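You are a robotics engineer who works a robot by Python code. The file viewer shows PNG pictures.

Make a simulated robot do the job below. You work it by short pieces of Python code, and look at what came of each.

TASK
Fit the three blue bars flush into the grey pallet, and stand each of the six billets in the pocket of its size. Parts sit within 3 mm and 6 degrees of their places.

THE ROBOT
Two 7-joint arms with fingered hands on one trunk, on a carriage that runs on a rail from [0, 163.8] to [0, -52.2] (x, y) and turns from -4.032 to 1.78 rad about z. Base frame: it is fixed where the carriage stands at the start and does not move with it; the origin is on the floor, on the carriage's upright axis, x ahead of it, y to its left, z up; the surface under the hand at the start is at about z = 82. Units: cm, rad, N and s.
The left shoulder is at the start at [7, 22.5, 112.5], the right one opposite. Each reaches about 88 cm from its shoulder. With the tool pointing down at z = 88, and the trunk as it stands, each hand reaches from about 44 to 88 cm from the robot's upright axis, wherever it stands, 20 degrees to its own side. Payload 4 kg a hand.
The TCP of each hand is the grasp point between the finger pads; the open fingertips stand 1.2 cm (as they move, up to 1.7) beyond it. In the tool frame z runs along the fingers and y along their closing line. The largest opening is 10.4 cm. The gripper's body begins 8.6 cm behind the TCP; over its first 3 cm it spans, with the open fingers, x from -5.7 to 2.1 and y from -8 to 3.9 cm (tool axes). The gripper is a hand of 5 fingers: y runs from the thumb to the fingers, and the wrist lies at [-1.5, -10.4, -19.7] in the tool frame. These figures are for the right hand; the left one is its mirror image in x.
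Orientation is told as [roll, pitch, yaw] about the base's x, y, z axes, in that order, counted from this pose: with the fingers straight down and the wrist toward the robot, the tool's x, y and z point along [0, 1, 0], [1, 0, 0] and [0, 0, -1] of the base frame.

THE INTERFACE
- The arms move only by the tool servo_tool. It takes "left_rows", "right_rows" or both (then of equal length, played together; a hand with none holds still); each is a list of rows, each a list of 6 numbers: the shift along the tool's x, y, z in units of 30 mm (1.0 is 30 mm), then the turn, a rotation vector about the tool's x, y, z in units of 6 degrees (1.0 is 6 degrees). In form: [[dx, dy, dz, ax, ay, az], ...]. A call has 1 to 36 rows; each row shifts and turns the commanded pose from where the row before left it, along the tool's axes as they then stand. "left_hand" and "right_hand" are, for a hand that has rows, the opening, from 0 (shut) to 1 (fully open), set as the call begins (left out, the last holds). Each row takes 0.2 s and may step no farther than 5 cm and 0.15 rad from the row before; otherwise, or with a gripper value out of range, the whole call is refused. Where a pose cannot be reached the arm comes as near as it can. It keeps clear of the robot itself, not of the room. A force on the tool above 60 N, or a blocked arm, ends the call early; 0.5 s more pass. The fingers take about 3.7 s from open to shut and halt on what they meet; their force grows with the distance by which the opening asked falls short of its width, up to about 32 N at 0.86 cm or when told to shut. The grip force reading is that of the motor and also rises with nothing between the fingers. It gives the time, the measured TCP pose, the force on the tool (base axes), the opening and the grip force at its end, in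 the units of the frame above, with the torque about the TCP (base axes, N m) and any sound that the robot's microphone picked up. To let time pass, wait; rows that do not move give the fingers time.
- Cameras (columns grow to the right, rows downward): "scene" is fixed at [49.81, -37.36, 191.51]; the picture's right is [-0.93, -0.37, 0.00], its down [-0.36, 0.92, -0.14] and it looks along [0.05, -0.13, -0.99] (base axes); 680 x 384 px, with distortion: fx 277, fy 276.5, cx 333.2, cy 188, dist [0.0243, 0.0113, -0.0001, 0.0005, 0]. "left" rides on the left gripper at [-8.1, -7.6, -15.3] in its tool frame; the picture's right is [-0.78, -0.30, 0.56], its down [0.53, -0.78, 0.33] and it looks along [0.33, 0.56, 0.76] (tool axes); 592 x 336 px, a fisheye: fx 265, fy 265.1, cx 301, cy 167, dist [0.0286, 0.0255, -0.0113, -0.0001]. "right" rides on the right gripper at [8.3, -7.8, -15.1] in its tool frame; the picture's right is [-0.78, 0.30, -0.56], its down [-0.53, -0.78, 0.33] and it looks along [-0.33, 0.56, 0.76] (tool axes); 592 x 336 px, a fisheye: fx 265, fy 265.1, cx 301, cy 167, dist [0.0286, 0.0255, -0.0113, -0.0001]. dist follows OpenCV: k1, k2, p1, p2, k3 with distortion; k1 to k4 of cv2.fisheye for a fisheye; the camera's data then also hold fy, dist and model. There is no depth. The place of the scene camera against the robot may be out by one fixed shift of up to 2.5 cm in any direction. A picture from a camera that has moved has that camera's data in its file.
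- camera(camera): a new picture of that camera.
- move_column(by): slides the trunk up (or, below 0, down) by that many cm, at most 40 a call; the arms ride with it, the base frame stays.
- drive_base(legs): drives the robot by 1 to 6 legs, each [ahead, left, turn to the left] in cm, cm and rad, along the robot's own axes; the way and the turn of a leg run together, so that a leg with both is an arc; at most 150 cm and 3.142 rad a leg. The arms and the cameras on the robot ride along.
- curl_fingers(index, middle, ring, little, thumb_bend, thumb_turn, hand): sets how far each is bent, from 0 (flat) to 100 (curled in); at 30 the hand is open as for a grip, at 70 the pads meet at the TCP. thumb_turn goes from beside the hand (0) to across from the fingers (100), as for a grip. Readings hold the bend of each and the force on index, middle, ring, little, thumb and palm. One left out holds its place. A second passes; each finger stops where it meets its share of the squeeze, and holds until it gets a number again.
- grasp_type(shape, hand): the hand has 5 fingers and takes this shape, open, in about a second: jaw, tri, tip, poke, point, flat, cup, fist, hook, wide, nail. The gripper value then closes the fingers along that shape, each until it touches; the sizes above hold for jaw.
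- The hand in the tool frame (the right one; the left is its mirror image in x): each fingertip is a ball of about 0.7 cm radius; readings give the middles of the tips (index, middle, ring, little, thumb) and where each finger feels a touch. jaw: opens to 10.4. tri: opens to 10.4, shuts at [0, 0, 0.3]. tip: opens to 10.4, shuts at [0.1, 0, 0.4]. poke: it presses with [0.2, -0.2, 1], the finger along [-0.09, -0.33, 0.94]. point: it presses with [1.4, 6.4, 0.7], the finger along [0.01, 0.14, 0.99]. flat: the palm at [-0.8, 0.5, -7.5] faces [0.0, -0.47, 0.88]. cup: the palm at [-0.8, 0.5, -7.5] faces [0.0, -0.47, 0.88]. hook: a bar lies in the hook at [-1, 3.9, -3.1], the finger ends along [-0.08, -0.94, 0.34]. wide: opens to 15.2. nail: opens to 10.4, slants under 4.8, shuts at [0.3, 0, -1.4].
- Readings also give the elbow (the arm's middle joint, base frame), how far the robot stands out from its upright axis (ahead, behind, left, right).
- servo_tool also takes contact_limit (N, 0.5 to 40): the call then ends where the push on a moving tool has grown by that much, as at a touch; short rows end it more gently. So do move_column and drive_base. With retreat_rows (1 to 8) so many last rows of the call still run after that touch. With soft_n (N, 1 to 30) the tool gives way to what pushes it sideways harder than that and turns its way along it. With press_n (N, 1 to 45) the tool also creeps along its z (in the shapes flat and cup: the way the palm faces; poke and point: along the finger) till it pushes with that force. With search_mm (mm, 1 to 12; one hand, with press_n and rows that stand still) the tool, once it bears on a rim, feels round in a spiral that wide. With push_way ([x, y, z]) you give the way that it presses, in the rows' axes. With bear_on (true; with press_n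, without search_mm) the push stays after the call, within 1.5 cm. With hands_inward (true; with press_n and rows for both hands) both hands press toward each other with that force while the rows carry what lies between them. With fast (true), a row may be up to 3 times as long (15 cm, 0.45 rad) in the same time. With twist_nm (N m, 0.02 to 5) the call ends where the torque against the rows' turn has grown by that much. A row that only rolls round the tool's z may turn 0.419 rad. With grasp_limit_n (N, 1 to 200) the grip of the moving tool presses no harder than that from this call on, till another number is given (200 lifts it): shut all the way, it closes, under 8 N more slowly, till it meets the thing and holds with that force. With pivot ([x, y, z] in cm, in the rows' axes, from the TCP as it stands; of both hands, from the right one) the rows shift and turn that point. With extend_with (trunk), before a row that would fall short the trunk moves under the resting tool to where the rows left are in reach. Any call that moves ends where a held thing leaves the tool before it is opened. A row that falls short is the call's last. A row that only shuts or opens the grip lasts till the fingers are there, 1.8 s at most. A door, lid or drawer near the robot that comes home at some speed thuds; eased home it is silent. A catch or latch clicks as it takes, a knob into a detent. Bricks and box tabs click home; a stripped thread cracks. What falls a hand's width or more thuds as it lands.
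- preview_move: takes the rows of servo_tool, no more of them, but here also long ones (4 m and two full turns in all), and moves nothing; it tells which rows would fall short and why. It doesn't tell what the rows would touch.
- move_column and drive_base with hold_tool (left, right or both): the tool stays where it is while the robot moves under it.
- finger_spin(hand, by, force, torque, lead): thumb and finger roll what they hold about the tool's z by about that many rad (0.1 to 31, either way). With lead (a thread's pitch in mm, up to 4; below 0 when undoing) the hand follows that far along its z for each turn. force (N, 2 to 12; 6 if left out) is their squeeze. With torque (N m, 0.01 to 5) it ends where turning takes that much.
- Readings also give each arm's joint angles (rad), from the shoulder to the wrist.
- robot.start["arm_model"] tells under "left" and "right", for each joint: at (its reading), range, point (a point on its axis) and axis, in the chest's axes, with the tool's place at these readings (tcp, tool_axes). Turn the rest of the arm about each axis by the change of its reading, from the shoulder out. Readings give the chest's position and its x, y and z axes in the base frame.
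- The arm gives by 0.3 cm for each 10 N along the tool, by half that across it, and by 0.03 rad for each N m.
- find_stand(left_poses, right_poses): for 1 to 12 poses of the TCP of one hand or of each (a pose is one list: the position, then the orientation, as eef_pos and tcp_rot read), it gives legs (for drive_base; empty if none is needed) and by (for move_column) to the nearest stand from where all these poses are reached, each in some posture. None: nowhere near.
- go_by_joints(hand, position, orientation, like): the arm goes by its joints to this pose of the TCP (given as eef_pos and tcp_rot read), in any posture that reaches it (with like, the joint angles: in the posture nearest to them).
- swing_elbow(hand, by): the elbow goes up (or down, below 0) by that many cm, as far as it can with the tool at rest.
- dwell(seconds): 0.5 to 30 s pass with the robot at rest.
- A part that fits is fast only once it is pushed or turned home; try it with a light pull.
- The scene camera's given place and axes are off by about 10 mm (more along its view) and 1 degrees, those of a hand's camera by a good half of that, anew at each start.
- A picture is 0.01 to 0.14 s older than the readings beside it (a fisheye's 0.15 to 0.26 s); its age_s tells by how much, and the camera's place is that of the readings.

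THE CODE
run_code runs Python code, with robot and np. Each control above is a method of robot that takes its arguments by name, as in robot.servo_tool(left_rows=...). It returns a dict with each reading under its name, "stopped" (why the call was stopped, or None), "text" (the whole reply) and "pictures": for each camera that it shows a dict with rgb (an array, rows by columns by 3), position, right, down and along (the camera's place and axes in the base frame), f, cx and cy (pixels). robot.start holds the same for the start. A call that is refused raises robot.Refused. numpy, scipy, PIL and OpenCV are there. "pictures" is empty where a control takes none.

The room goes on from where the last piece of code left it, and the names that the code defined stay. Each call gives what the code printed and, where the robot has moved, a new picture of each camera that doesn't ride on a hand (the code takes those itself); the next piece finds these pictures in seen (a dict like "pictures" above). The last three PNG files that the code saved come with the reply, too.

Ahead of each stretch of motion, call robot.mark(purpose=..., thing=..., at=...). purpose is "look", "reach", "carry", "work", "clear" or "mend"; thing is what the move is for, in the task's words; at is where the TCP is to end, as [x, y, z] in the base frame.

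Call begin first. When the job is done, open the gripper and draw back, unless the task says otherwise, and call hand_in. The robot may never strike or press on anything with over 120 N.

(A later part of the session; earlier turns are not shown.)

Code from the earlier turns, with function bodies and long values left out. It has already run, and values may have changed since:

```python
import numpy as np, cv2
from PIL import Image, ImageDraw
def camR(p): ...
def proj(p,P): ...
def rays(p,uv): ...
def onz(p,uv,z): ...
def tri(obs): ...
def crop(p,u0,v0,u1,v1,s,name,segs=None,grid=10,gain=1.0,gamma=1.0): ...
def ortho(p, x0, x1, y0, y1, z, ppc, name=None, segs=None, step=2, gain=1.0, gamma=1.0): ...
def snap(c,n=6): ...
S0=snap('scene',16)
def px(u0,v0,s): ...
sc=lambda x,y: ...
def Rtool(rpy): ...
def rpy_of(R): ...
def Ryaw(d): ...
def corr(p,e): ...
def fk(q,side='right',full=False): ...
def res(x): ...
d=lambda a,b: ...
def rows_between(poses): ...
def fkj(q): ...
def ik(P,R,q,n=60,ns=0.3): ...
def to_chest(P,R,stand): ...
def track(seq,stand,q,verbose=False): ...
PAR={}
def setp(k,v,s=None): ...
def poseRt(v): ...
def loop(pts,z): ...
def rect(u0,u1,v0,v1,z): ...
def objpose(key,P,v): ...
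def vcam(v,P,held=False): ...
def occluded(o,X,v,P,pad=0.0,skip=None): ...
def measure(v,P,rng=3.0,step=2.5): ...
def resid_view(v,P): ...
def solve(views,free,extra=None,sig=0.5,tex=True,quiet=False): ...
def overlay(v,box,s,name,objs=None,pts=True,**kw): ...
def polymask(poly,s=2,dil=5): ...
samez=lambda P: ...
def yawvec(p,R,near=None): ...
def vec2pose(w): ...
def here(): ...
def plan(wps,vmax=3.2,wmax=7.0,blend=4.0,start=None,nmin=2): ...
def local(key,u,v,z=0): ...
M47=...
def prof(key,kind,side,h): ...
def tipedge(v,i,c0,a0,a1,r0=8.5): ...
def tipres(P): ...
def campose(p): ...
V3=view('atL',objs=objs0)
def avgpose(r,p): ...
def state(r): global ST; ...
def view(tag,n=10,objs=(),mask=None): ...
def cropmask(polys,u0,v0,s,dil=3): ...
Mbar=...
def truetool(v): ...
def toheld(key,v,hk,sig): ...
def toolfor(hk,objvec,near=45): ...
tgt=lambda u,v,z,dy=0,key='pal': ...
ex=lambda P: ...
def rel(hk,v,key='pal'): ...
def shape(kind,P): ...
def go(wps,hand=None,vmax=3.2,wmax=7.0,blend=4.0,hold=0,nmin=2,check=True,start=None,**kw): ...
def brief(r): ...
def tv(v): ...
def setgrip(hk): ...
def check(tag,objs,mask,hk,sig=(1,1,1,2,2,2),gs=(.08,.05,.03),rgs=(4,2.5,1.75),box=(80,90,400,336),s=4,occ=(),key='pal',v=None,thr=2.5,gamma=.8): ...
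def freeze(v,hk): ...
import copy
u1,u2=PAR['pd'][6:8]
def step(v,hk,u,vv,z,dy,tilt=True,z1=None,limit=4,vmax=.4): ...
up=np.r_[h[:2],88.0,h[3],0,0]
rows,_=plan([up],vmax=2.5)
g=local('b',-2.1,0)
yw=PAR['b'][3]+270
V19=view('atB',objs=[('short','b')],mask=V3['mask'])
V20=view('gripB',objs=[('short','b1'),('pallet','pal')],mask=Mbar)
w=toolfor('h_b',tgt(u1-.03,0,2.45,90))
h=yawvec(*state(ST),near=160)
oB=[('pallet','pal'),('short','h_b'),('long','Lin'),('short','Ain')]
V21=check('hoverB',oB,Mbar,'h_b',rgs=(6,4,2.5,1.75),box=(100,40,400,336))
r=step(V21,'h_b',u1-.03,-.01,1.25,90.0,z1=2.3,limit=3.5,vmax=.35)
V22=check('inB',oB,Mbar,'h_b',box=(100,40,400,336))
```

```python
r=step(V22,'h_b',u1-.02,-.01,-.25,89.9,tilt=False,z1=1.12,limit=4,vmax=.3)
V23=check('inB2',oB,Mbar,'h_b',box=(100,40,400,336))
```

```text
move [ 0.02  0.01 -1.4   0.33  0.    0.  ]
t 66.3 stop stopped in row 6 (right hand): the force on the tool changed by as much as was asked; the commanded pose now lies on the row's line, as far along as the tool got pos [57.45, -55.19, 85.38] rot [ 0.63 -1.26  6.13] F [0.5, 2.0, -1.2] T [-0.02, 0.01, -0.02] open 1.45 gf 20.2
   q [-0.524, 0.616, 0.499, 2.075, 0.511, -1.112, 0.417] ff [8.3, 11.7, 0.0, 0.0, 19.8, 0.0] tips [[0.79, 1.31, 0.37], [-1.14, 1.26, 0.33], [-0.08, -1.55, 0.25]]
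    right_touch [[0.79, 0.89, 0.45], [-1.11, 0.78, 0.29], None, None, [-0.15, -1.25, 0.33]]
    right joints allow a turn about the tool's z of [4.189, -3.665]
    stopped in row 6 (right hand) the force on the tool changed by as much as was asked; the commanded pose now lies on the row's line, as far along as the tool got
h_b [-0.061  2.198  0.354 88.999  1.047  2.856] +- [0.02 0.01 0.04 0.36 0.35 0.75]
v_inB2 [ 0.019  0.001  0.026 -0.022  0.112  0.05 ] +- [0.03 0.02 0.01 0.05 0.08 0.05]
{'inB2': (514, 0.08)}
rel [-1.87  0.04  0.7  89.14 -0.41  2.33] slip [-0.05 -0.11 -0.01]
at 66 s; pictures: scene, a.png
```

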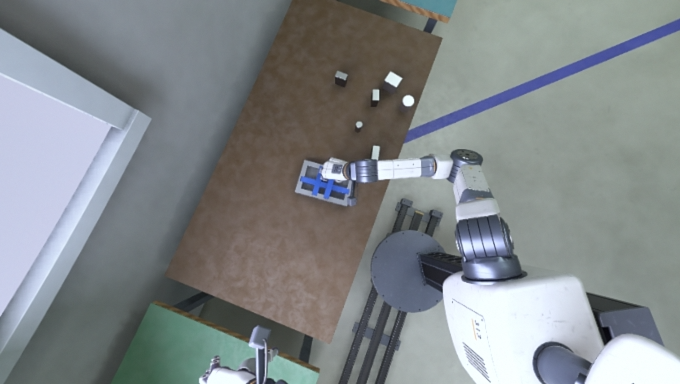

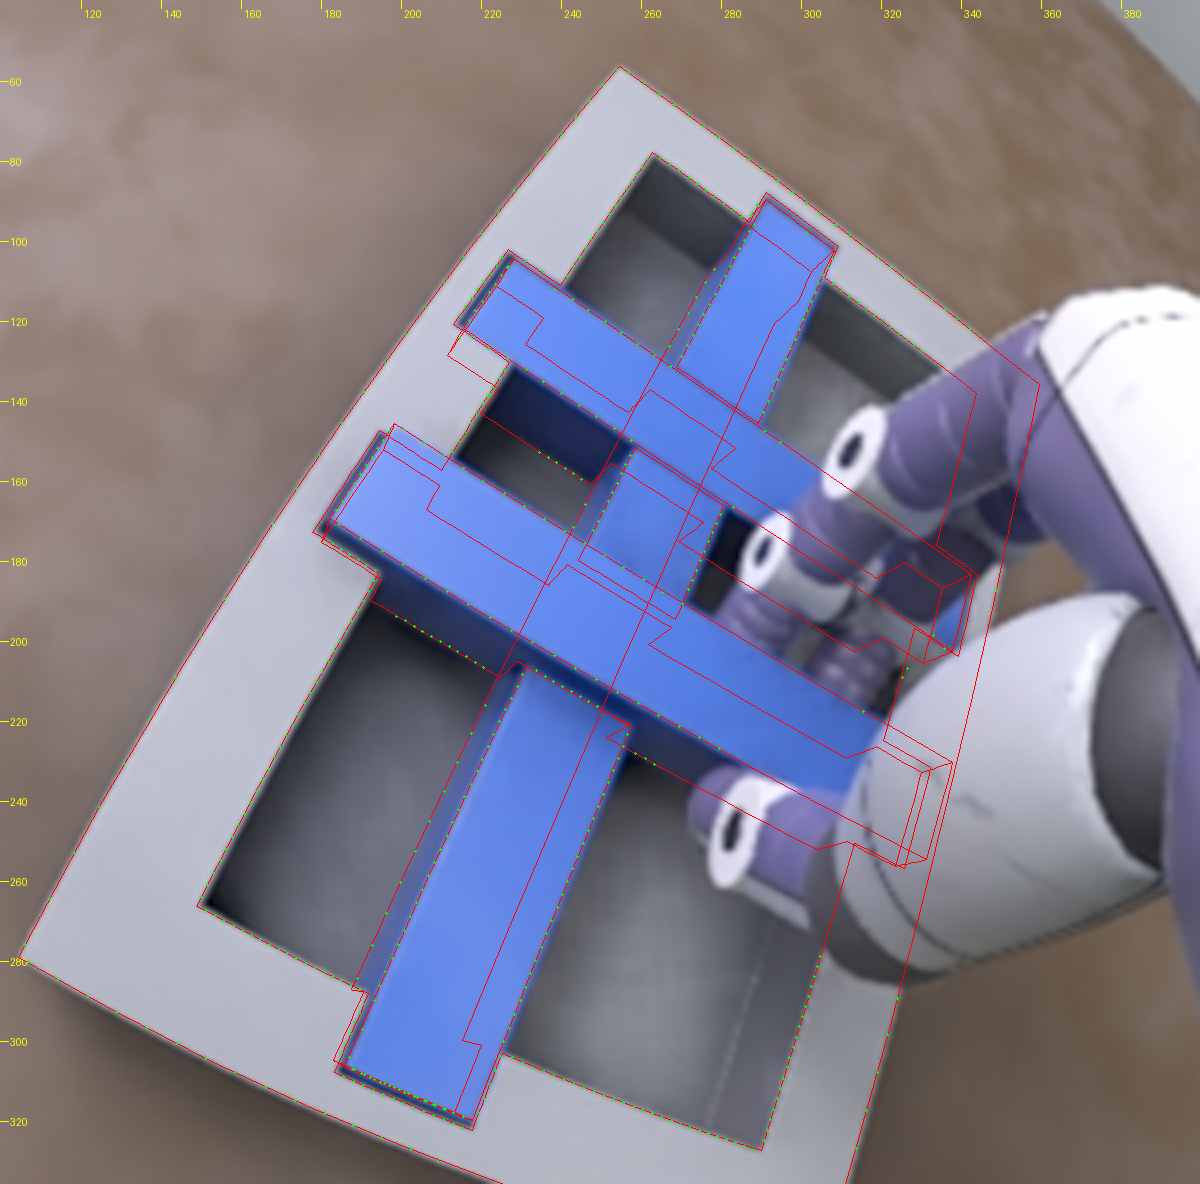

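```python
s=tv(V23); Rp,_=poseRt(PAR['pal']); w1=s+np.r_[Rp@[.1,.04,.03],1.0,0,0]; w=w1-[0,0,1.0,0,0,0]
rows=rows_between([vec2pose(x) for x in [s,(s+w1)/2,w1,w1]+[w1+(w-w1)*k/4 for k in range(1,5)]+[w,w]])
r=robot.servo_tool(right_rows=rows,contact_limit=5); brief(r)
V24=check('inB3',oB,Mbar,'h_b',box=(100,40,400,336))
```

```text
t 68.3 stop None pos [57.53, -55.31, 84.66] rot [ 0.57 -1.49  6.76] F [-1.2, -0.9, 2.3] T [0.02, 0.01, 0.0] open 1.45 gf 20.0
   q [-0.524, 0.613, 0.485, 2.051, 0.51, -1.082, 0.398] ff [8.8, 11.8, 0.0, 0.0, 20.3, 0.0] tips [[0.79, 1.31, 0.37], [-1.14, 1.26, 0.33], [-0.08, -1.55, 0.25]]
    right_mean force [-0.25, -0.43, 2.38]
    right_touch [[0.77, 0.91, 0.34], [-1.1, 0.77, 0.25], None, None, [-0.01, -1.2, 0.3]]
    right joints allow a turn about the tool's z of [4.189, -3.665]
h_b [-0.031  2.179  0.435 88.641  0.852  1.01 ] +- [0.03 0.02 0.06 0.59 1.11 1.24]
v_inB3 [-0.025  0.004 -0.047 -0.003  0.069 -0.016] +- [0.02 0.02 0.01 0.04 0.07 0.04]
{'inB3': (522, 0.08)}
rel [-1.8  -0.02 -0.1  89.58 -0.67  0.48] slip [-0.03 -0.1  -0.  ]
at 68 s; pictures: scene, a.png
```

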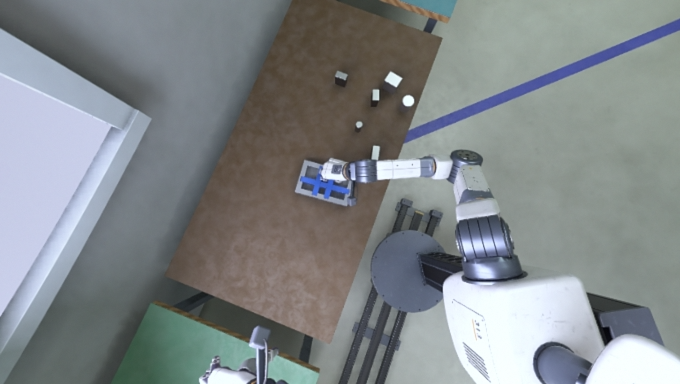

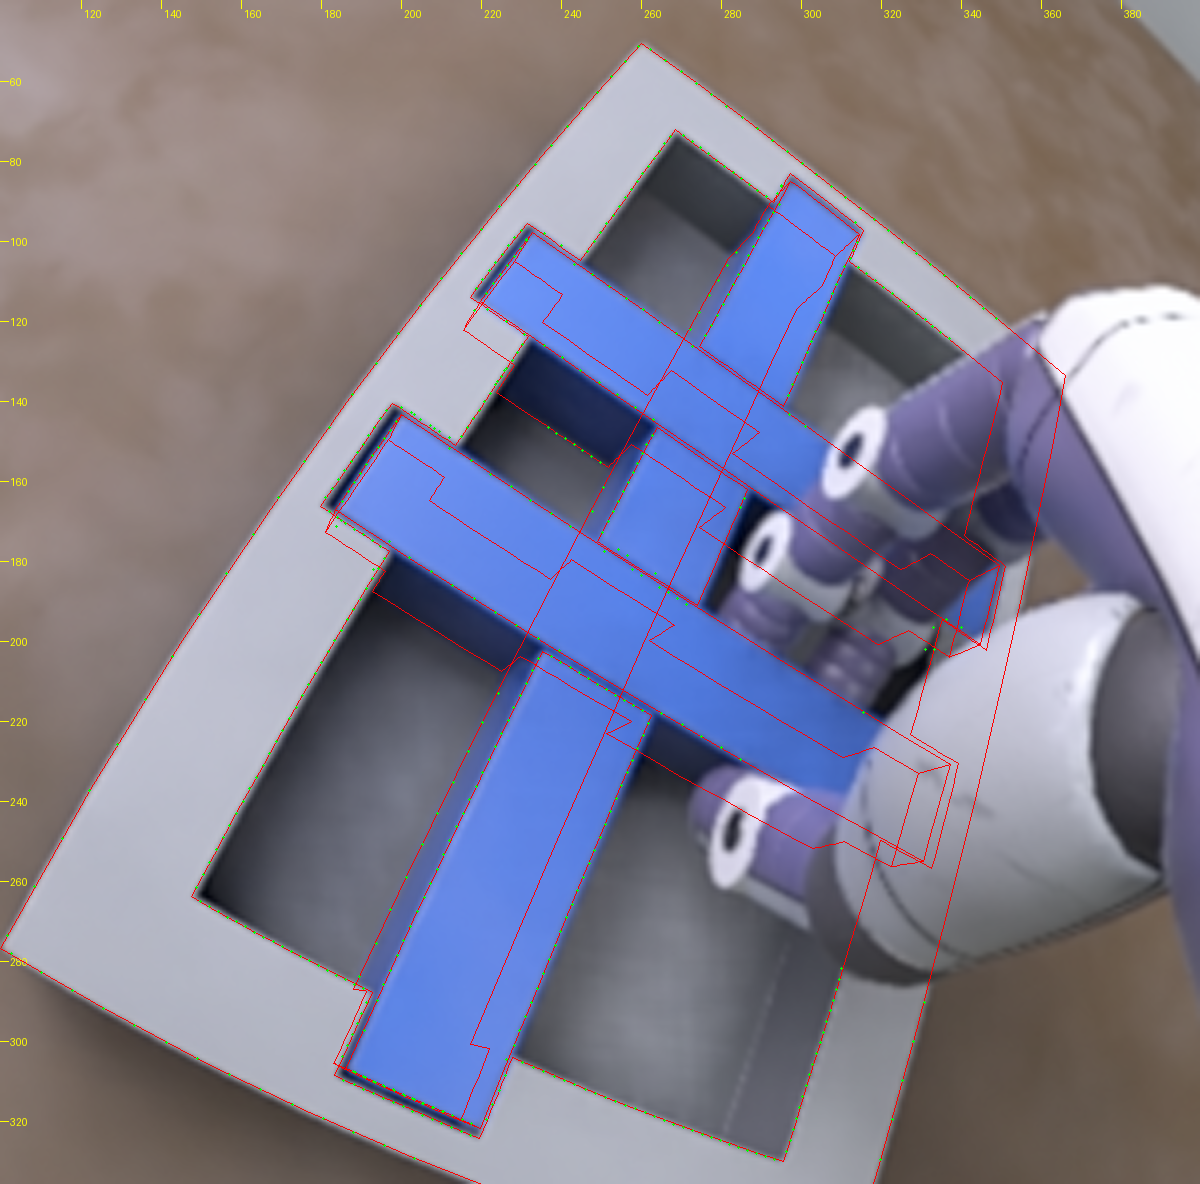

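```python
setp('Bin',np.r_[local('pal',-1.83,0,0.02),PAR['pal'][3]+90],[.1,.1,.1,.5])
ZT=PAR['L'][2]-2.0; print(ZT)
cs=vcam(S0,PAR); cc=px(325,60,10)
def initbox(k,cn,h=6):
    X=onz(cs,[cc(*c) for c in cn],ZT+h); e1=(X[1]-X[0]+X[2]-X[3])/2; e2=(X[3]-X[0]+X[2]-X[1])/2
    setp('box'+k,[np.linalg.norm(e1),np.linalg.norm(e2),h],1); setp('B'+k,np.r_[X.mean(0),np.degrees(np.arctan2(e1[1],e1[0]))],[2,2,2,5])
initbox('1',[(232,148),(125,104),(98,162),(205,205)])
initbox('2',[(545,289),(543,406),(473,404),(477,289)])
initbox('3',[(782,183),(657,110),(592,204),(714,277)])
initbox('6',[(551,858),(531,1008),(462,1000),(482,850)])
for k,c,d in (('4',(834,407),4.4),('5',(343,646),2.4)):
    setp('cyl'+k,[d,6],1); setp('B'+k,np.r_[onz(cs,cc(*c),ZT+6)[0],0],[2,2,2,.01])
KIND={'1':'box1','2':'box2','3':'box3','4':'cyl4','5':'cyl5','6':'box6'}
S1=copy.copy(S0); S1['tag']='S1'; S1['objs']=[(KIND[k],'B'+k) for k in KIND]; S1.update(sides=True,thr=2)
ontable=lambda ks:(lambda P:[(P['B'+k][2]-P[KIND[k]][-1]-ZT)/.02 for k in ks])
for rg in (2,1.5): measure(S1,PAR,rg,step=1.2); solve([S1],list(KIND.values())+['B'+k for k in KIND],ontable(KIND),quiet=rg>1.5)
overlay(S1,(325,60,425,170),10,'a.png')
```

```text
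82.09653063326158
box1 [4.735 2.447 6.044] +- [0.22 0.12 0.23]
box2 [4.264 2.401 6.054] +- [0.25 0.12 0.73]
box3 [5.257 4.401 5.663] +- [0.12 0.11 0.2 ]
cyl4 [4.374 5.882] +- [0.09 0.33]
cyl5 [2.243 6.033] +- [0.08 0.28]
box6 [5.456 2.415 6.061] +- [0.2  0.1  0.64]
B1 [ 68.407 -94.282  88.141  -0.744] +- [0.12 0.11 0.24 2.77]
B2 [ 53.23  -91.663  88.15  106.991] +- [0.07 0.39 0.73 2.69]
B3 [  49.2   -100.33    87.76   -10.832] +- [0.06 0.11 0.2  1.74]
B4 [ 40.755 -93.976  87.978  -0.   ] +- [0.06 0.17 0.33 0.01]
B5 [ 55.095 -78.164  88.13    0.   ] +- [0.05 0.1  0.29 0.01]
B6 [ 45.366 -69.984  88.158 103.056] +- [0.06 0.19 0.64 2.12]
{'S1': (176, 0.06)}
at 68 s; pictures: a.png
```

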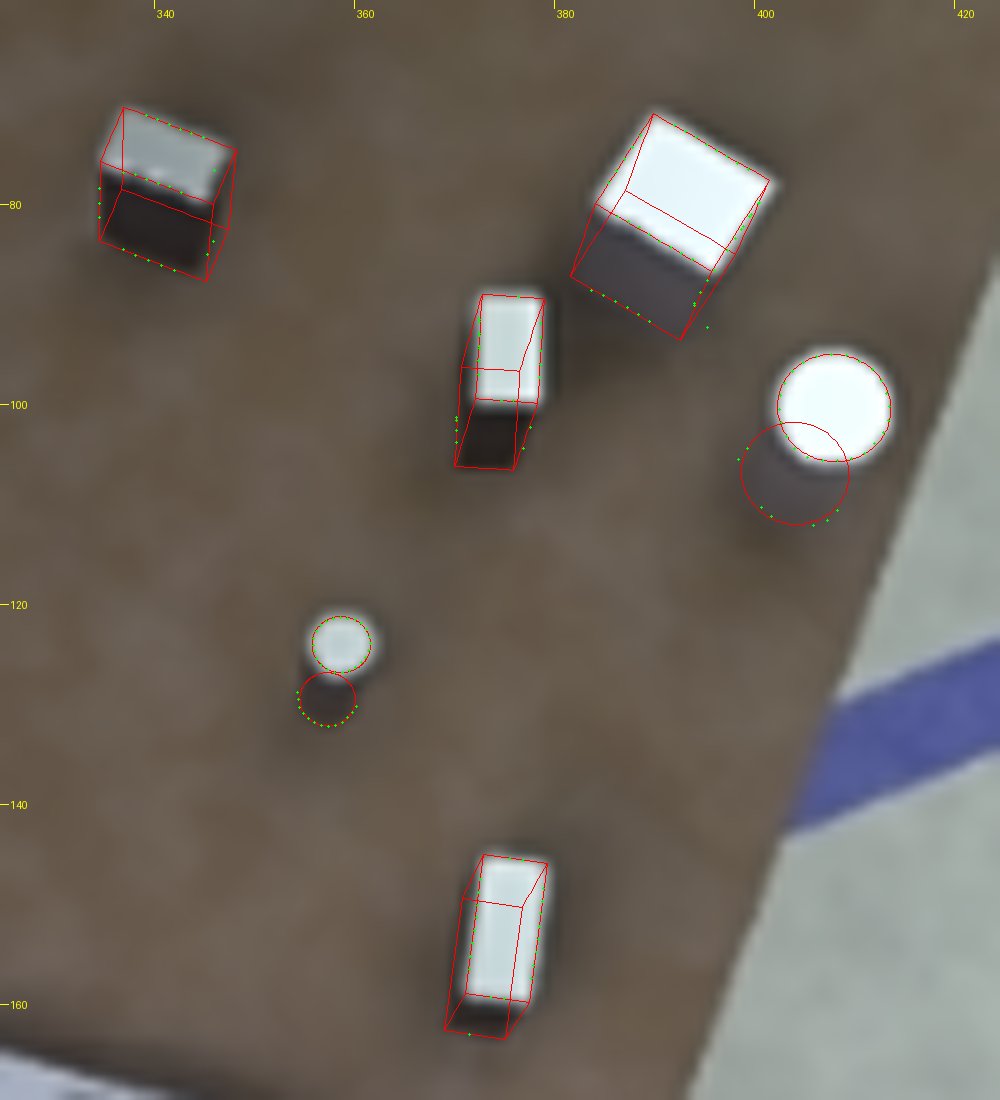

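```python
_shape1=shape
def shape(kind,P):
    if kind.startswith('cyl'):
        d,h=P[kind]; n=32; t=np.arange(n)*2*np.pi/n; rr=d/2/np.cos(np.pi/n); pts=list(zip(rr*np.cos(t),rr*np.sin(t)))
        E=[(a,b,'c') for a,b,_ in loop(pts,0)]+[(a,b,'cb') for a,b,_ in loop(pts,-h)]
        t=np.arange(48)*np.pi/24
        E+=[((x,y,0),(x,y,-h),'o') for x,y in zip(d/2*np.cos(t),d/2*np.sin(t))]
        return E,[('cyl',d/2,-h,0)]
    E,Bx=_shape1(kind,P)
    if kind=='pallet' and FILLED:
        Li,Wi,wall=P['pd'][:3]; a,b=Li/2,Wi/2
        Bx=[(-a-wall,a+wall,-b-wall,-b,-3,-.15),(-a-wall,a+wall,b,b+wall,-3,-.15),(-a-wall,-a,-b-wall,b+wall,-3,-.15),(a,a+wall,-b-wall,b+wall,-3,-.15)]
    return E,Bx
FILLED=True
_measure=measure
def measure(v,P,rng=3.0,step=2.5):
    sk=set()
    for kind,key in v['objs']:
        if kind.startswith('cyl'):
            c=vcam(v,P,key.startswith('h_')); R,t=objpose(key,P,v); o=(c['position']-t)@R
            a=np.arctan2(o[1],o[0]); da=np.arccos(min(1,P[kind][0]/2/np.hypot(o[0],o[1])))
            keep={int(round((a+s*da)/(np.pi/24)))%48 for s in(-1,1)}
            sk|={(key,64+i) for i in range(48) if i not in keep}
        if kind=='pallet' and FILLED:   # the seats' rims now lie too near the bars' edges
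            Li,Wi=P['pd'][:2]
            for i,(a,b,_) in enumerate(shape(kind,P)[0]):
                m=(np.array(a)+b)/2
                if i>=4 and (abs(m[0])>Li/2+.1 or abs(m[1])>Wi/2+.1): sk.add((key,i))
    v['skip']=sk; _measure(v,P,rng,step)
for k,dm in {'1':[4.4,2.4,6],'2':[4.4,2.4,6],'3':[5.4,4.4,6],'6':[5.4,2.4,6],'4':[4.4,6],'5':[2.4,6]}.items(): setp(KIND[k],dm,.1)
S1['sides']=False
for rg in (1.5,1.5): measure(S1,PAR,rg,step=1.0); solve([S1],['B'+k for k in KIND],ontable(KIND),quiet=False)
POCK={'5':(0.48,3.32,0),'2':(0.48,-2.34,90),'6':(-5.67,3.32,0),'1':(6.14,3.32,0),'3':(-5.67,-2.34,0),'4':(6.14,-2.34,0)}
def seqfor(pl):
    s=[]
    for k,y0,y1 in pl:
        b=PAR['B'+k]; p=local('pal',*POCK[k][:2])
        s+=[(b[0],b[1],95,y0),(b[0],b[1],87.4,y0),(p[0],p[1],96,y1),(p[0],p[1],88.4,y1)]
    return s
for pl in ([('5',6,6),('2',20,6),('6',13,-84),('1',-90,-84),('3',-9,6),('4',-15,-15)],[('5',6,6),('2',20,6),('6',13,96),('1',-90,-84),('3',-9,6),('4',-15,-15)]):
    r=robot.preview_move(right_rows=rows_between([state(ST)]+[(s[:3],Ryaw(s[3])) for s in seqfor(pl)[:15]])); print(r['text'])
    print(track(seqfor(pl),(-32.2,.548,13),ST['right_joint angles']))
```

```text
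B1 [ 68.555 -94.308  88.097  -1.164] +- [2.   0.06 0.02 3.17]
B2 [ 53.248 -91.697  88.096 109.626] +- [0.06 0.11 0.02 3.08]
B3 [  49.15  -100.114   88.096  -11.57 ] +- [0.06 0.05 0.02 1.98]
B4 [ 40.78  -93.907  88.096  -0.   ] +- [0.06 0.05 0.02 0.01]
B5 [ 55.08  -78.175  88.096   0.   ] +- [0.06 0.06 0.02 0.01]
B6 [ 45.363 -70.005  88.097 103.057] +- [0.05 0.1  0.02 2.08]
{'S1': (146, 0.08)}
B1 [ 68.555 -94.309  88.097  -1.021] +- [2.   0.07 0.02 3.19]
B2 [ 53.246 -91.696  88.096 109.499] +- [0.07 0.11 0.02 3.09]
B3 [  49.151 -100.115   88.096  -11.645] +- [0.06 0.05 0.02 1.98]
B4 [ 40.779 -93.907  88.096  -0.   ] +- [0.06 0.05 0.02 0.01]
B5 [ 55.081 -78.175  88.096   0.   ] +- [0.06 0.06 0.02 0.01]
B6 [ 45.363 -70.005  88.097 103.048] +- [0.05 0.1  0.02 2.08]
{'S1': (146, 0.08)}
right hand would fall short: row 11 (row 11: the arm would meet the robot's body; short by 0.5 cm and 0.035 rad; another posture of the arm reaches the last pose; with extend_with the robot looks for a place from which the rows are in reach)
right fingertips at the last pose, as now bent (base frame): [[65.7, -50.2, 95.5], [63.8, -50.3, 95.6], [62.3, -48.8, 102.5], [61.1, -48.8, 103.0], [64.5, -47.4, 95.6]]
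[0.57 0.67 0.3  0.4  0.51 0.61 0.36 0.46 0.31 0.42 0.09 0.15 0.73 0.61 0.19 0.24 0.52 0.68 0.17 0.29 0.52 0.63 0.38 0.6 ]
right hand would fall short: row 13, 14, 15 (row 13: joint 6, 7 at its end (1 is at the shoulder); short by 24.0 cm and 1.553 rad; another posture of the arm reaches the last pose; with extend_with the robot looks for a place from which the rows are in reach)
right fingertips at the last pose, as now bent (base frame): [[65.7, -50.2, 95.5], [63.8, -50.3, 95.6], [62.3, -48.8, 102.5], [61.1, -48.8, 103.0], [64.5, -47.4, 95.6]]
[0.57 0.67 0.3  0.4  0.51 0.61 0.36 0.46 0.31 0.42 0.58 0.67 0.52 0.61 0.21 0.24 0.52 0.68 0.17 0.29 0.52 0.63 0.38 0.6 ]
at 68 s; pictures: scene
```

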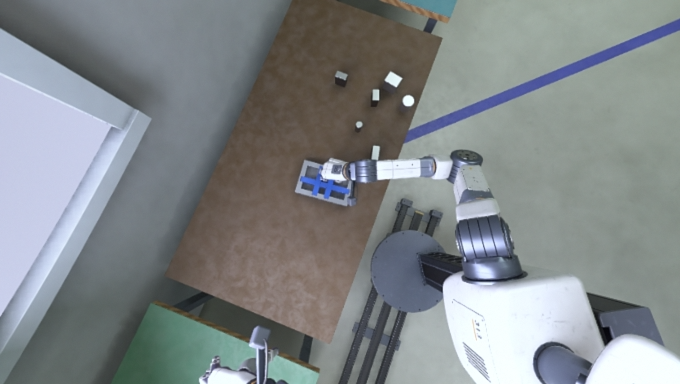

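```python
h=here(); up=np.r_[h[:2],88.5,h[3],0,0]
robot.mark(purpose='clear',thing='second short blue bar',at=[float(x) for x in up[:3]])
rows,_=plan([up],vmax=2.5)
r=robot.servo_tool(right_rows=[[0]*6]*2+rows,right_hand=0.27); brief(r)
b=PAR['B5']
robot.mark(purpose='reach',thing='small round billet',at=[float(b[0]),float(b[1]),87.3])
r=go([((b[0]+h[0])/2,(b[1]+h[1])/2,93,6),(b[0],b[1],91.5,6)],hand=0.45,blend=10,hold=2)
W1=view('above5',objs=[('cyl5','B5')],mask=M47); W1.update(sides=True,abs=True,thr=2.5)
fixed=[('pallet','pal'),('long','Lin'),('short','Ain'),('short','Bin')]
overlay(W1,(0,0,592,336),2,'a.png',objs=fixed+[(KIND[k],'B'+k) for k in KIND])
crop(W1,0,0,592,336,2,'b.png',grid=50)
```

```text
t 70.7 stop None pos [57.47, -55.3, 88.35] rot [-0.11  0.17  6.93] F [-0.2, 0.6, -0.4] T [0.0, 0.0, -0.01] open 2.88 gf 0.0
   q [-0.513, 0.674, 0.538, 2.122, 0.571, -1.218, 0.426] ff [0.1, 0.0, 0.0, 0.0, 0.1, 0.1] tips [[1.01, 2.03, 0.4], [-0.79, 2.24, 0.46], [0.0, -2.23, 0.34]]
    right joints allow a turn about the tool's z of [4.189, -3.665]
t 73.4 stop None pos [55.13, -78.31, 91.29] rot [0.06 0.06 6.02] F [0.2, 1.2, 0.6] T [0.0, 0.01, 0.0] open 4.64 gf 0.0
   q [-0.803, 0.648, 1.124, 1.761, 1.14, -1.112, -0.223] ff [0.1, 0.0, 0.1, 0.1, 0.1, 0.1] tips [[0.99, 3.1, 0.38], [-0.84, 3.17, 0.26], [0.0, -3.02, 0.26]]
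    right_mean force [0.31, -0.18, -0.32]
    right joints allow a turn about the tool's z of [1.745, -2.793]
   rows 13 err [ 0.11 -0.05 -0.15  0.    0.08  0.07]
at 73 s; pictures: scene, a.png, b.png
```

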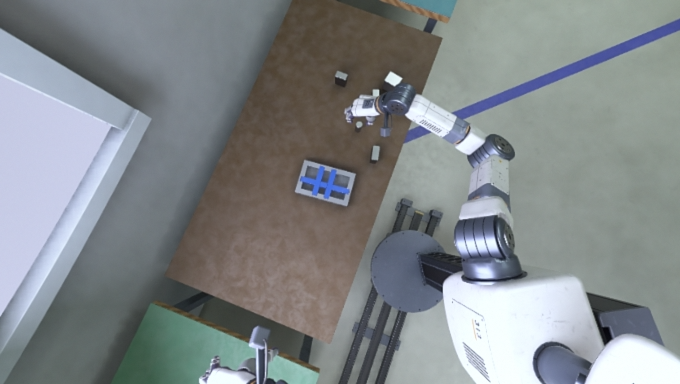

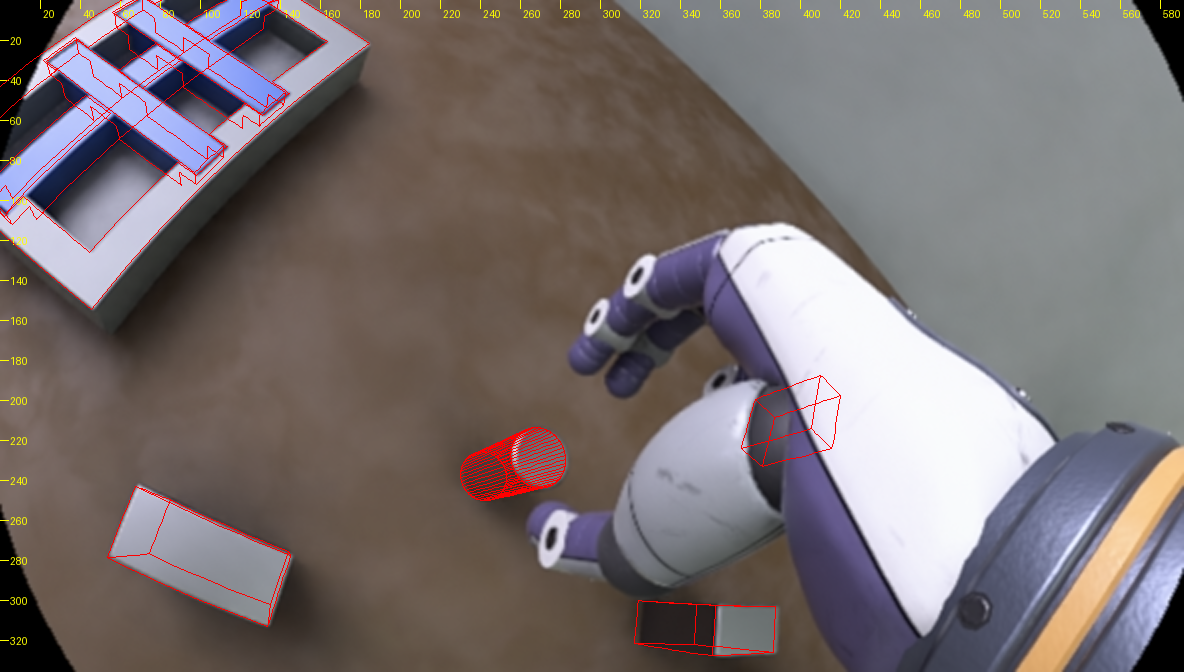

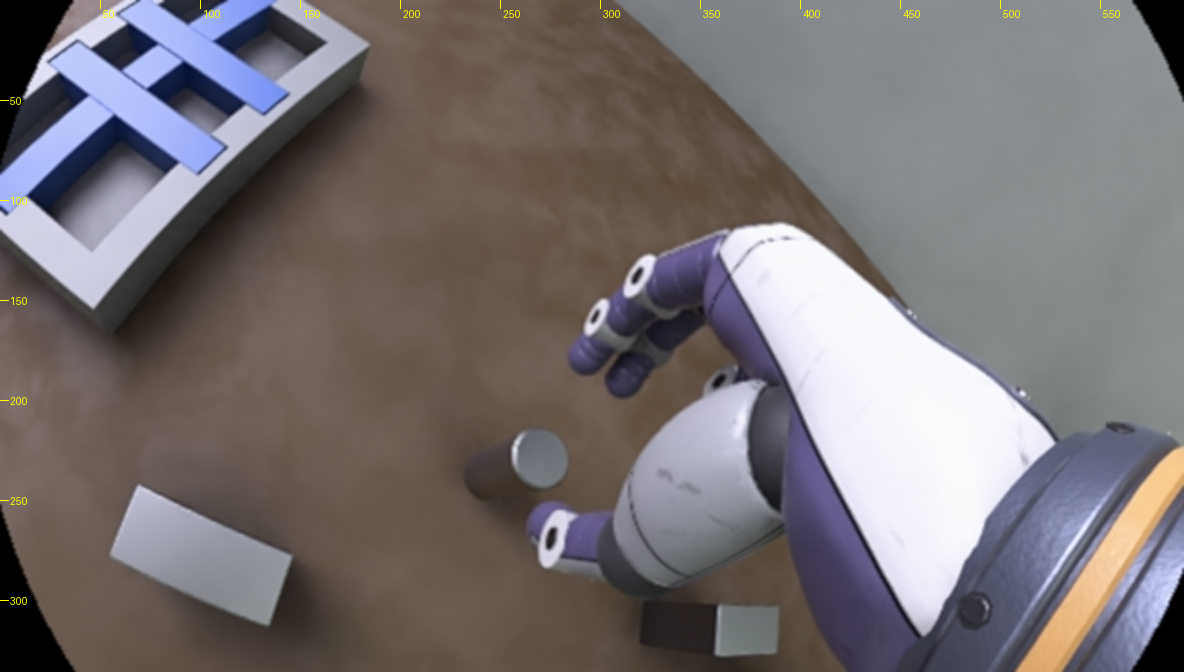

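```python
def overlay(v,box,s,name,objs=None,pts=True,**kw):
    u0,v0,u1,v1=box; I=crop(v,u0,v0,u1,v1,s,None,grid=20,**kw); D=ImageDraw.Draw(I); f=lambda u,w:((u-u0+.5)*s-.5,(w-v0+.5)*s-.5)
    for kind,key in (objs or v['objs']):
        c=vcam(v,PAR,key.startswith('h_')); R,t=objpose(key,PAR,v)
        for i,(a,b,ty) in enumerate(shape(kind,PAR)[0]):
            if (key,i) in v.get('skip',()) or (kind.startswith('cyl') and i>=64 and 'skip' not in v): continue
            X=np.linspace(R@a+t,R@b+t,3 if ty[0]=='c' else 16); q=proj(c,X); oc=occluded(c['position'],(X[1:]+X[:-1])/2,v,PAR,0,key)
            for j in range(len(oc)):
                if not oc[j]: D.line([f(*q[j]),f(*q[j+1])],fill=(255,0,0))
    if pts:
        for kind,key,m in v.get('meas',[]):
            for w in m: x,y=f(w[2],w[3]); D.ellipse([x-1,y-1,x+1,y+1],fill=(0,255,0))
    if name: I.save(name)
    return I
W1['objs']=fixed+[(KIND[k],'B'+k) for k in '562']; W1['thr']=1.2
for rg in (3,1.75): measure(W1,PAR,rg); solve([W1,S1],['v_above5']+['B'+k for k in '562']+[KIND[k] for k in '562'],ontable('562'),quiet=rg>2)
overlay(W1,(40,190,400,336),3,'a.png',gamma=.7)
```

```text
v_above5 [ 0.037  0.062 -0.054  0.039 -0.149  0.098] +- [0.03 0.02 0.02 0.04 0.05 0.04]
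B5 [ 55.055 -78.222  88.114   0.   ] +- [0.02 0.02 0.05 0.01]
B6 [ 45.337 -69.996  88.081 102.34 ] +- [0.02 0.02 0.09 0.16]
B2 [ 53.265 -91.935  87.992 109.007] +- [0.03 0.06 0.04 0.31]
cyl5 [2.336 6.018] +- [0.02 0.05]
box6 [5.423 2.402 5.984] +- [0.03 0.01 0.09]
box2 [4.504 2.451 5.895] +- [0.04 0.02 0.04]
{'above5': (606, 0.18), 'S1': (146, 0.09)}
at 73 s; pictures: a.png
```

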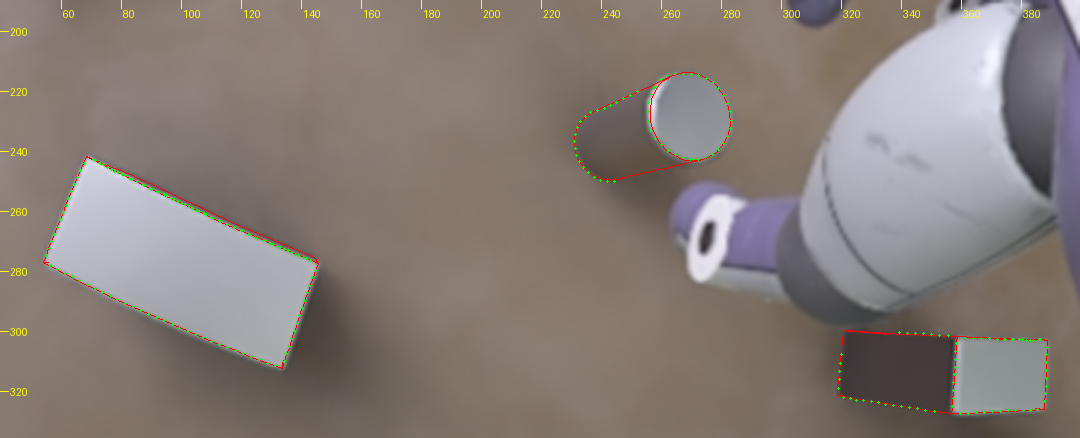

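```python
setp('cyl5',[2.37,6.0],.02); setp('box2',[4.42,2.41,5.98],.02); setp('box6',[5.42,2.41,5.98],.02)
def descend_to(k,yw,hand,v,depth=.9,dy=0.0):
    b=PAR['B'+k]; g=b[:3]+Ryaw(yw)@[-.03,dy,depth]
    return go([(g[0],g[1],g[2],yw)],start=yawvec(*truetool(v),near=yw),hand=hand,vmax=1.6,hold=2)
def grip(k,force,mask,others=(),box=(200,130,400,320)):
    r=robot.servo_tool(right_rows=[[0]*6],right_hand=0.0,grasp_limit_n=force); brief(r)
    return fitgrip(k,view('grip'+k),mask,others,box)
def fitgrip(k,v,mask,others=(),box=(200,130,400,320)):
    v.update(objs=[(KIND[k],'G'+k)]+list(others),mask=mask,sides=True,abs=True,thr=1.2)
    setp('G'+k,np.r_[PAR['B'+k],0,0],[.3,.3,.02,.01 if k in '45' else 3,1.5,1.5])
    for rg in (5,3,1.75): measure(v,PAR,rg); solve([v],['G'+k,'v_'+v['tag']],quiet=rg>2)
    toheld('G'+k,v,'h_'+k,1); setgrip('h_'+k); overlay(v,box,5,'a.png',gamma=.7); return v
r=descend_to('5',6,.34,W1)
W2=grip('5',12,Mbar,[('box6','B6'),('box2','B2')])
```

```text
t 75.1 stop None pos [55.1, -78.24, 87.2] rot [0.06 0.06 6.02] F [0.0, -0.1, 0.4] T [0.01, -0.01, 0.01] open 3.45 gf 0.1
   q [-0.763, 0.614, 1.04, 1.7, 1.11, -1.033, -0.276] ff [0.0, 0.1, 0.1, 0.0, 0.0, 0.0] tips [[0.85, 2.56, 0.41], [-0.88, 2.45, 0.36], [0.03, -2.65, 0.32]]
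    right_mean force [-0.11, -0.1, 0.19]
    right joints allow a turn about the tool's z of [4.189, -2.793]
   rows 8 err [-0.02 -0.01  0.01 -0.04  0.04  0.08]
t 76.6 stop None pos [55.1, -78.25, 87.17] rot [0.06 0.06 6.02] F [-1.1, 0.1, -0.6] T [-0.04, 0.0, 0.02] open 1.8 gf 11.7
   q [-0.763, 0.613, 1.04, 1.7, 1.11, -1.033, -0.276] ff [5.3, 5.1, 0.0, 0.0, 10.3, 0.0] tips [[1.01, 1.42, 0.39], [-0.71, 1.58, 0.37], [-0.01, -1.72, 0.29]]
    right_mean force [0.05, 0.06, -0.09]
    right_touch [[0.66, 0.98, 0.4], [-0.58, 1.14, 0.42], None, None, [-0.03, -1.16, 0.26]]
    right joints allow a turn about the tool's z of [4.189, -2.793]
G5 [ 55.049 -78.202  88.115   0.     -1.047   0.248] +- [0.02 0.02 0.02 0.01 0.22 0.24]
v_grip5 [-0.031  0.035 -0.031  0.079 -0.065  0.094] +- [0.02 0.01 0.01 0.05 0.05 0.04]
{'grip5': (242, 0.17)}
h_5 [ 0.06  0.03  0.93 -5.96 -1.21  0.2 ]
at 77 s; pictures: scene, a.png
```

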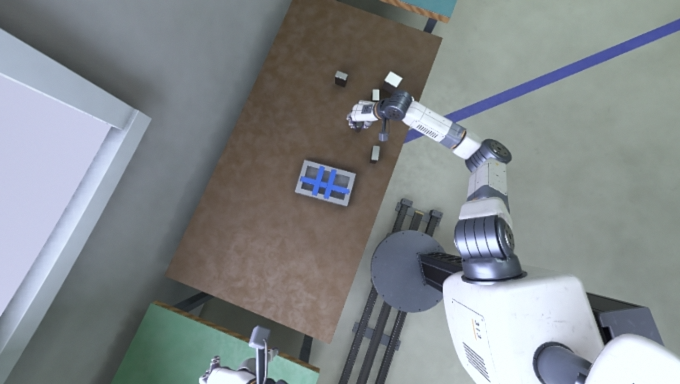

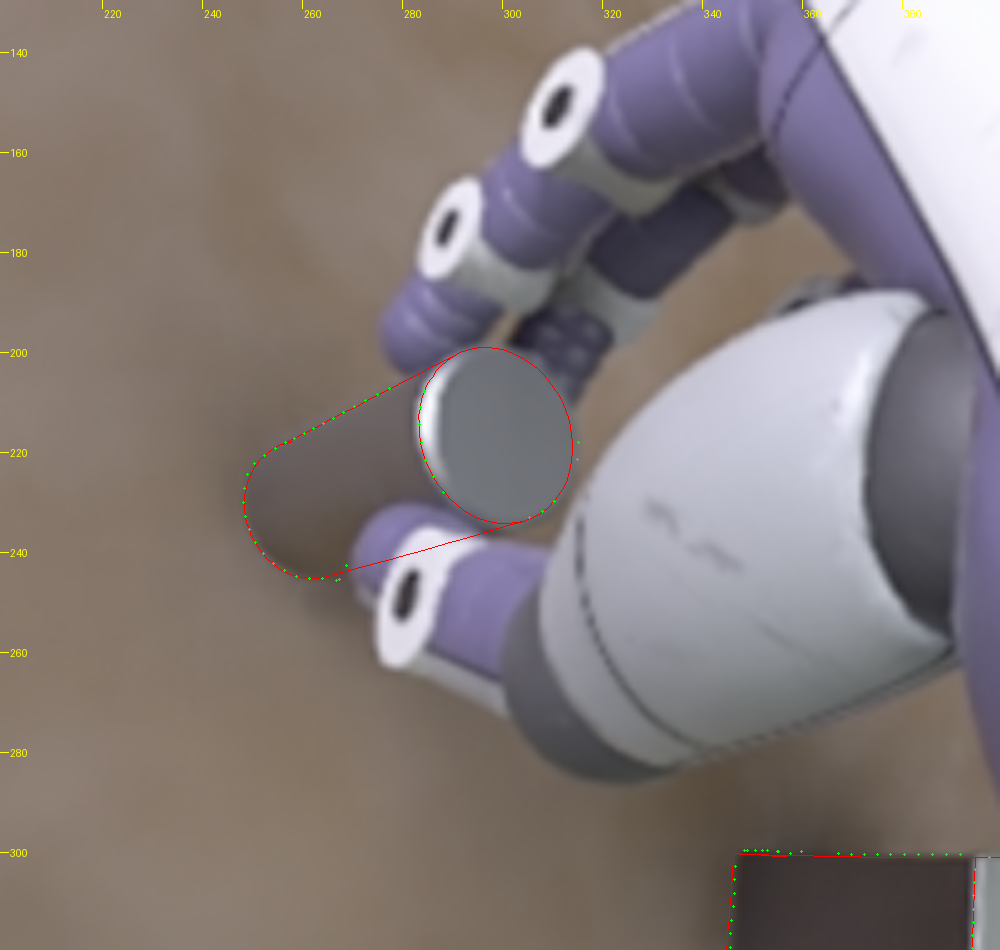

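```python
def fitgrip(k,v,mask,others=(),box=(200,130,400,320),name='b.png'):
    v.update(objs=[(KIND[k],'G'+k)]+list(others),mask=mask,sides=True,abs=True,thr=1.2)
    setp('G'+k,np.r_[PAR['B'+k],0,0],[.3,.3,.02,.01 if k in '45' else 3,.1,.1]); setp(KIND[k],PAR[KIND[k]],[.02]*(len(PAR[KIND[k]])-1)+[.1])
    for rg in (5,3,1.75): measure(v,PAR,rg); solve([v],['G'+k,KIND[k],'v_'+v['tag']],quiet=rg>2)
    toheld('G'+k,v,'h_'+k,1); setgrip('h_'+k); overlay(v,box,4,name,gamma=.7); return v
fitgrip('5',W2,Mbar,[('box6','B6')])
placed=[]
def brel(k,v):
    w=rel('h_'+k,v); R,t=poseRt(w); b=t+R@[0,0,-6]; print('bottom off',(b-[*POCK[k][:2],0]).round(2),'top off',(t-[*POCK[k][:2],4]).round(2)); return w
def bcheck(tag,k,mask,rgs=(4,2.5,1.75),box=(120,70,420,336),v=None):
    v=check(tag,fixed+[(KIND[k],'h_'+k)]+[(KIND[j],'P'+j) for j in placed],mask,'h_'+k,sig=(1,1,1,.01 if k in '45' else 2,2,2),gs=(.08,.05,.04),rgs=rgs,box=box,thr=1.2,v=v,gamma=.7); brel(k,v); return v
def carry(k,dy,near,zc=96.5,via=None):
    w=toolfor('h_'+k,tgt(*POCK[k][:2],6.5,dy),near=near); h=yawvec(*state(ST),near=0); print(w)
    robot.mark(purpose='carry',thing=NAME[k],at=[float(w[0]),float(w[1]),float(w[2]-2.5)])
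    a=h.copy();a[2]=zc;b=w.copy();b[2]=zc
    return go([a,b,w],start=h,vmax=3.0,blend=2.5,hold=2)
NAME={'5':'small round billet','2':'short flat billet','1':'second short flat billet','6':'long flat billet','3':'large block billet','4':'large round billet'}
r=carry('5',-6,6,zc=93.8)
W3=bcheck('hover5','5',Mbar)
```

```text
G5 [ 55.03  -78.277  88.113   0.     -0.056   0.017] +- [0.03 0.02 0.02 0.01 0.1  0.1 ]
cyl5 [2.376 5.923] +- [0.02 0.06]
v_grip5 [-0.03   0.025 -0.061  0.092  0.015  0.073] +- [0.02 0.02 0.02 0.06 0.06 0.06]
{'grip5': (176, 0.17)}
h_5 [ 0.03 -0.04  0.89 -5.95 -0.15  0.03]
[ 59.12268583 -49.52518906  90.73270705   5.77410518   0.14694696  -0.04065962]
t 80.4 stop None pos [59.09, -49.51, 90.74] rot [0.06 0.17 6.02] F [0.9, -0.5, -2.9] T [0.01, 0.01, -0.04] open 1.8 gf 12.4
   q [-0.377, 0.845, 0.323, 2.154, 0.52, -1.3, 0.693] ff [6.0, 4.9, 0.0, 0.0, 10.1, 0.0] tips [[0.85, 1.37, 0.44], [-0.71, 1.58, 0.37], [0.05, -1.7, 0.25]]
    right_mean force [-0.22, -0.19, -2.37]
    right_touch [[0.69, 1.0, 0.43], [-0.65, 1.16, 0.44], None, None, [0.01, -1.25, 0.25]]
    right joints allow a turn about the tool's z of [0.873, -3.84]
   rows 18 err [-0.03  0.05 -0.04  0.26 -0.07  0.18]
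h_5 [ 0.015  0.021  0.892 -5.95   0.183 -0.449] +- [0.03 0.02 0.04 0.01 0.29 0.28]
v_hover5 [-0.    -0.066  0.036 -0.146 -0.024  0.019] +- [0.05 0.04 0.02 0.09 0.1  0.06]
{'hover5': (288, 0.12)}
rel [ 0.47  3.45  6.45 -5.83  0.22 -0.19] slip [-0.01  0.07  0.  ]
bottom off [0.01 0.15 0.45] top off [-0.01  0.13  2.45]
at 80 s; pictures: scene, b.png, a.png
```

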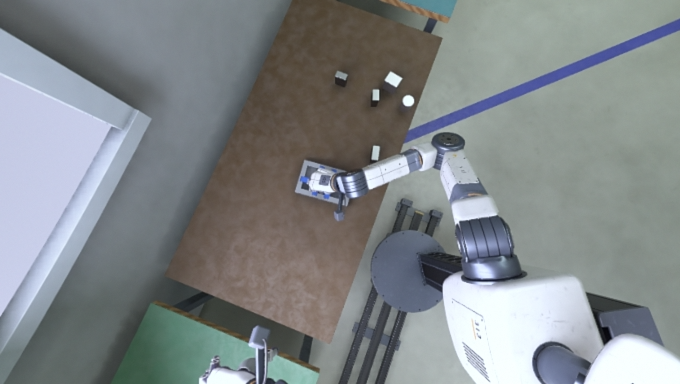

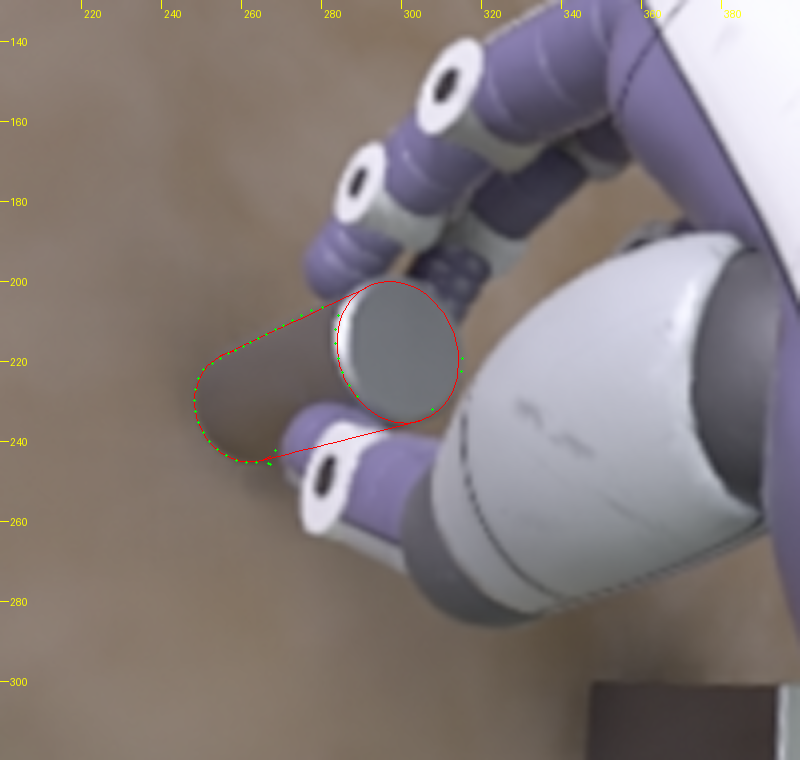

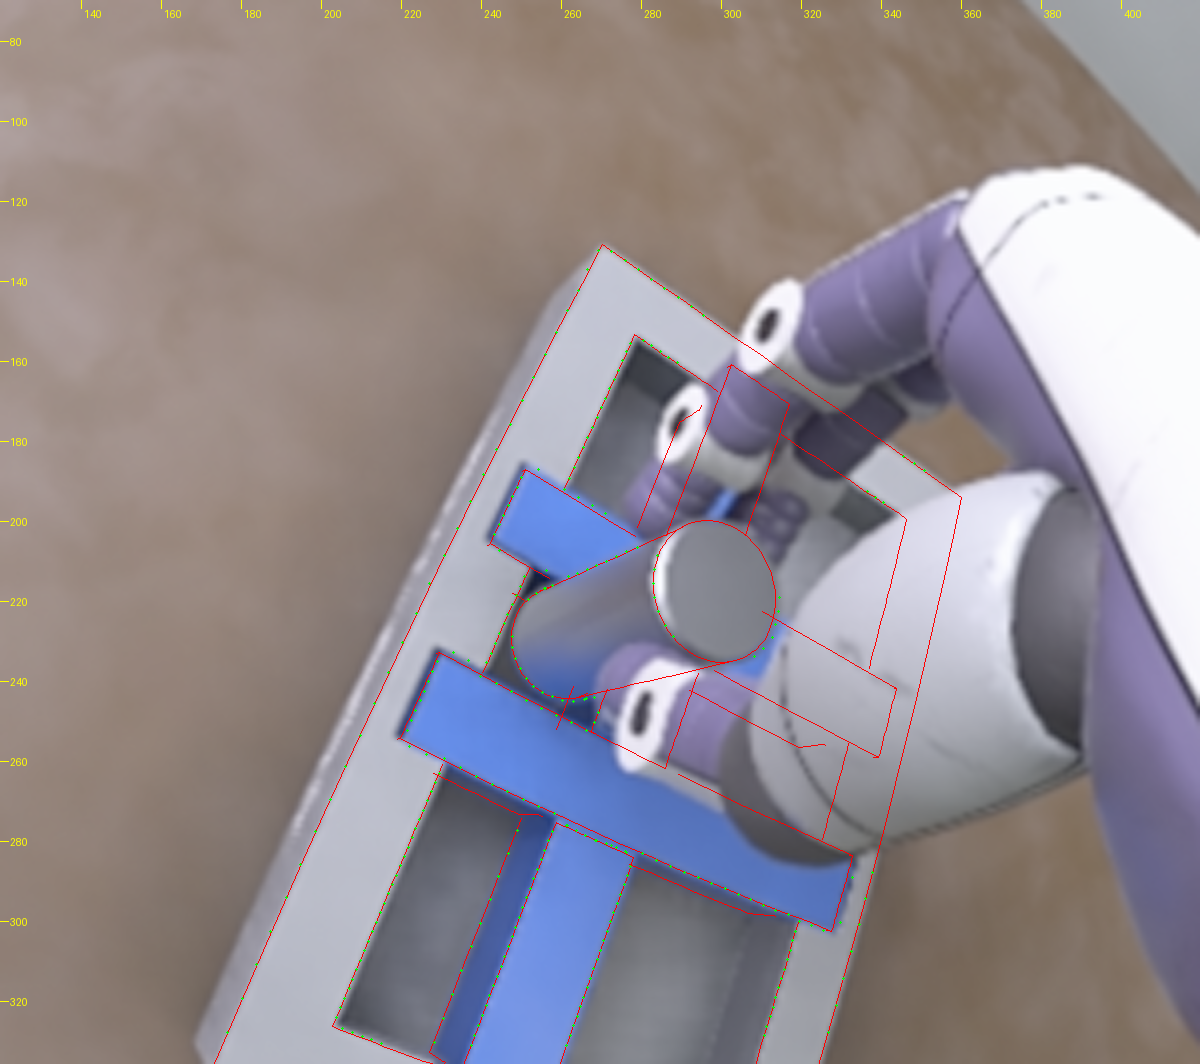

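```python
def insert(k,v,dyaw=0.0,limit=5,extra=.25,tilt=False):
    w=rel('h_'+k,v); R,t=poseRt(w); b=t+R@[0,0,-6]-[*POCK[k][:2],0]; Rp,_=poseRt(PAR['pal']); s=yawvec(*truetool(v),near=0)
    if tilt: w1=toolfor('h_'+k,tgt(*POCK[k][:2],6+min(b[2],.3),w[3]+dyaw),near=s[3])
    else: w1=s+np.r_[Rp@[-b[0],-b[1],min(0,.25-b[2])],dyaw,0,0]
    w2=w1.copy(); w2[2]=s[2]-b[2]-2-extra; print('move',(w2-s).round(2))
    rows=rows_between([vec2pose(x) for x in [s,w1]+[w1+(w2-w1)*f for f in (.04,.15,.33,.52,.7,.84,.93,1,1,1)]])
    r=robot.servo_tool(right_rows=rows,contact_limit=limit); brief(r); return r
r=insert('5',W3)
W4=bcheck('in5','5',Mbar,rgs=(3,1.75))
```

```text
move [ 0.01 -0.15 -2.7   0.    0.    0.  ]
t 82.8 stop None pos [59.08, -49.59, 88.15] rot [0.06 0.06 6.02] F [-0.6, 1.1, 2.1] T [0.02, -0.02, -0.03] open 1.8 gf 11.9
   q [-0.387, 0.81, 0.288, 2.11, 0.475, -1.237, 0.681] ff [6.2, 5.1, 0.0, 0.0, 10.7, 0.0] tips [[0.85, 1.37, 0.44], [-0.78, 1.6, 0.27], [0.05, -1.7, 0.25]]
    right_mean force [-0.14, 0.35, 1.05]
    right_touch [[0.7, 0.99, 0.35], [-0.67, 1.16, 0.31], None, None, [-0.05, -1.21, 0.31]]
    right joints allow a turn about the tool's z of [4.014, -3.84]
h_5 [ 0.004 -0.017  0.895 -5.95  -0.191 -2.2  ] +- [0.03 0.03 0.04 0.01 0.95 1.13]
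v_in5 [ 0.031 -0.052  0.037 -0.091 -0.005 -0.012] +- [0.04 0.03 0.02 0.09 0.11 0.06]
{'in5': (257, 0.14)}
rel [ 0.44  3.24  3.89 -5.83 -0.2  -2.08] slip [0.02 0.02 0.  ]
bottom off [ 0.17 -0.12 -2.1 ] top off [-0.04 -0.08 -0.11]
at 83 s; pictures: scene, a.png
```

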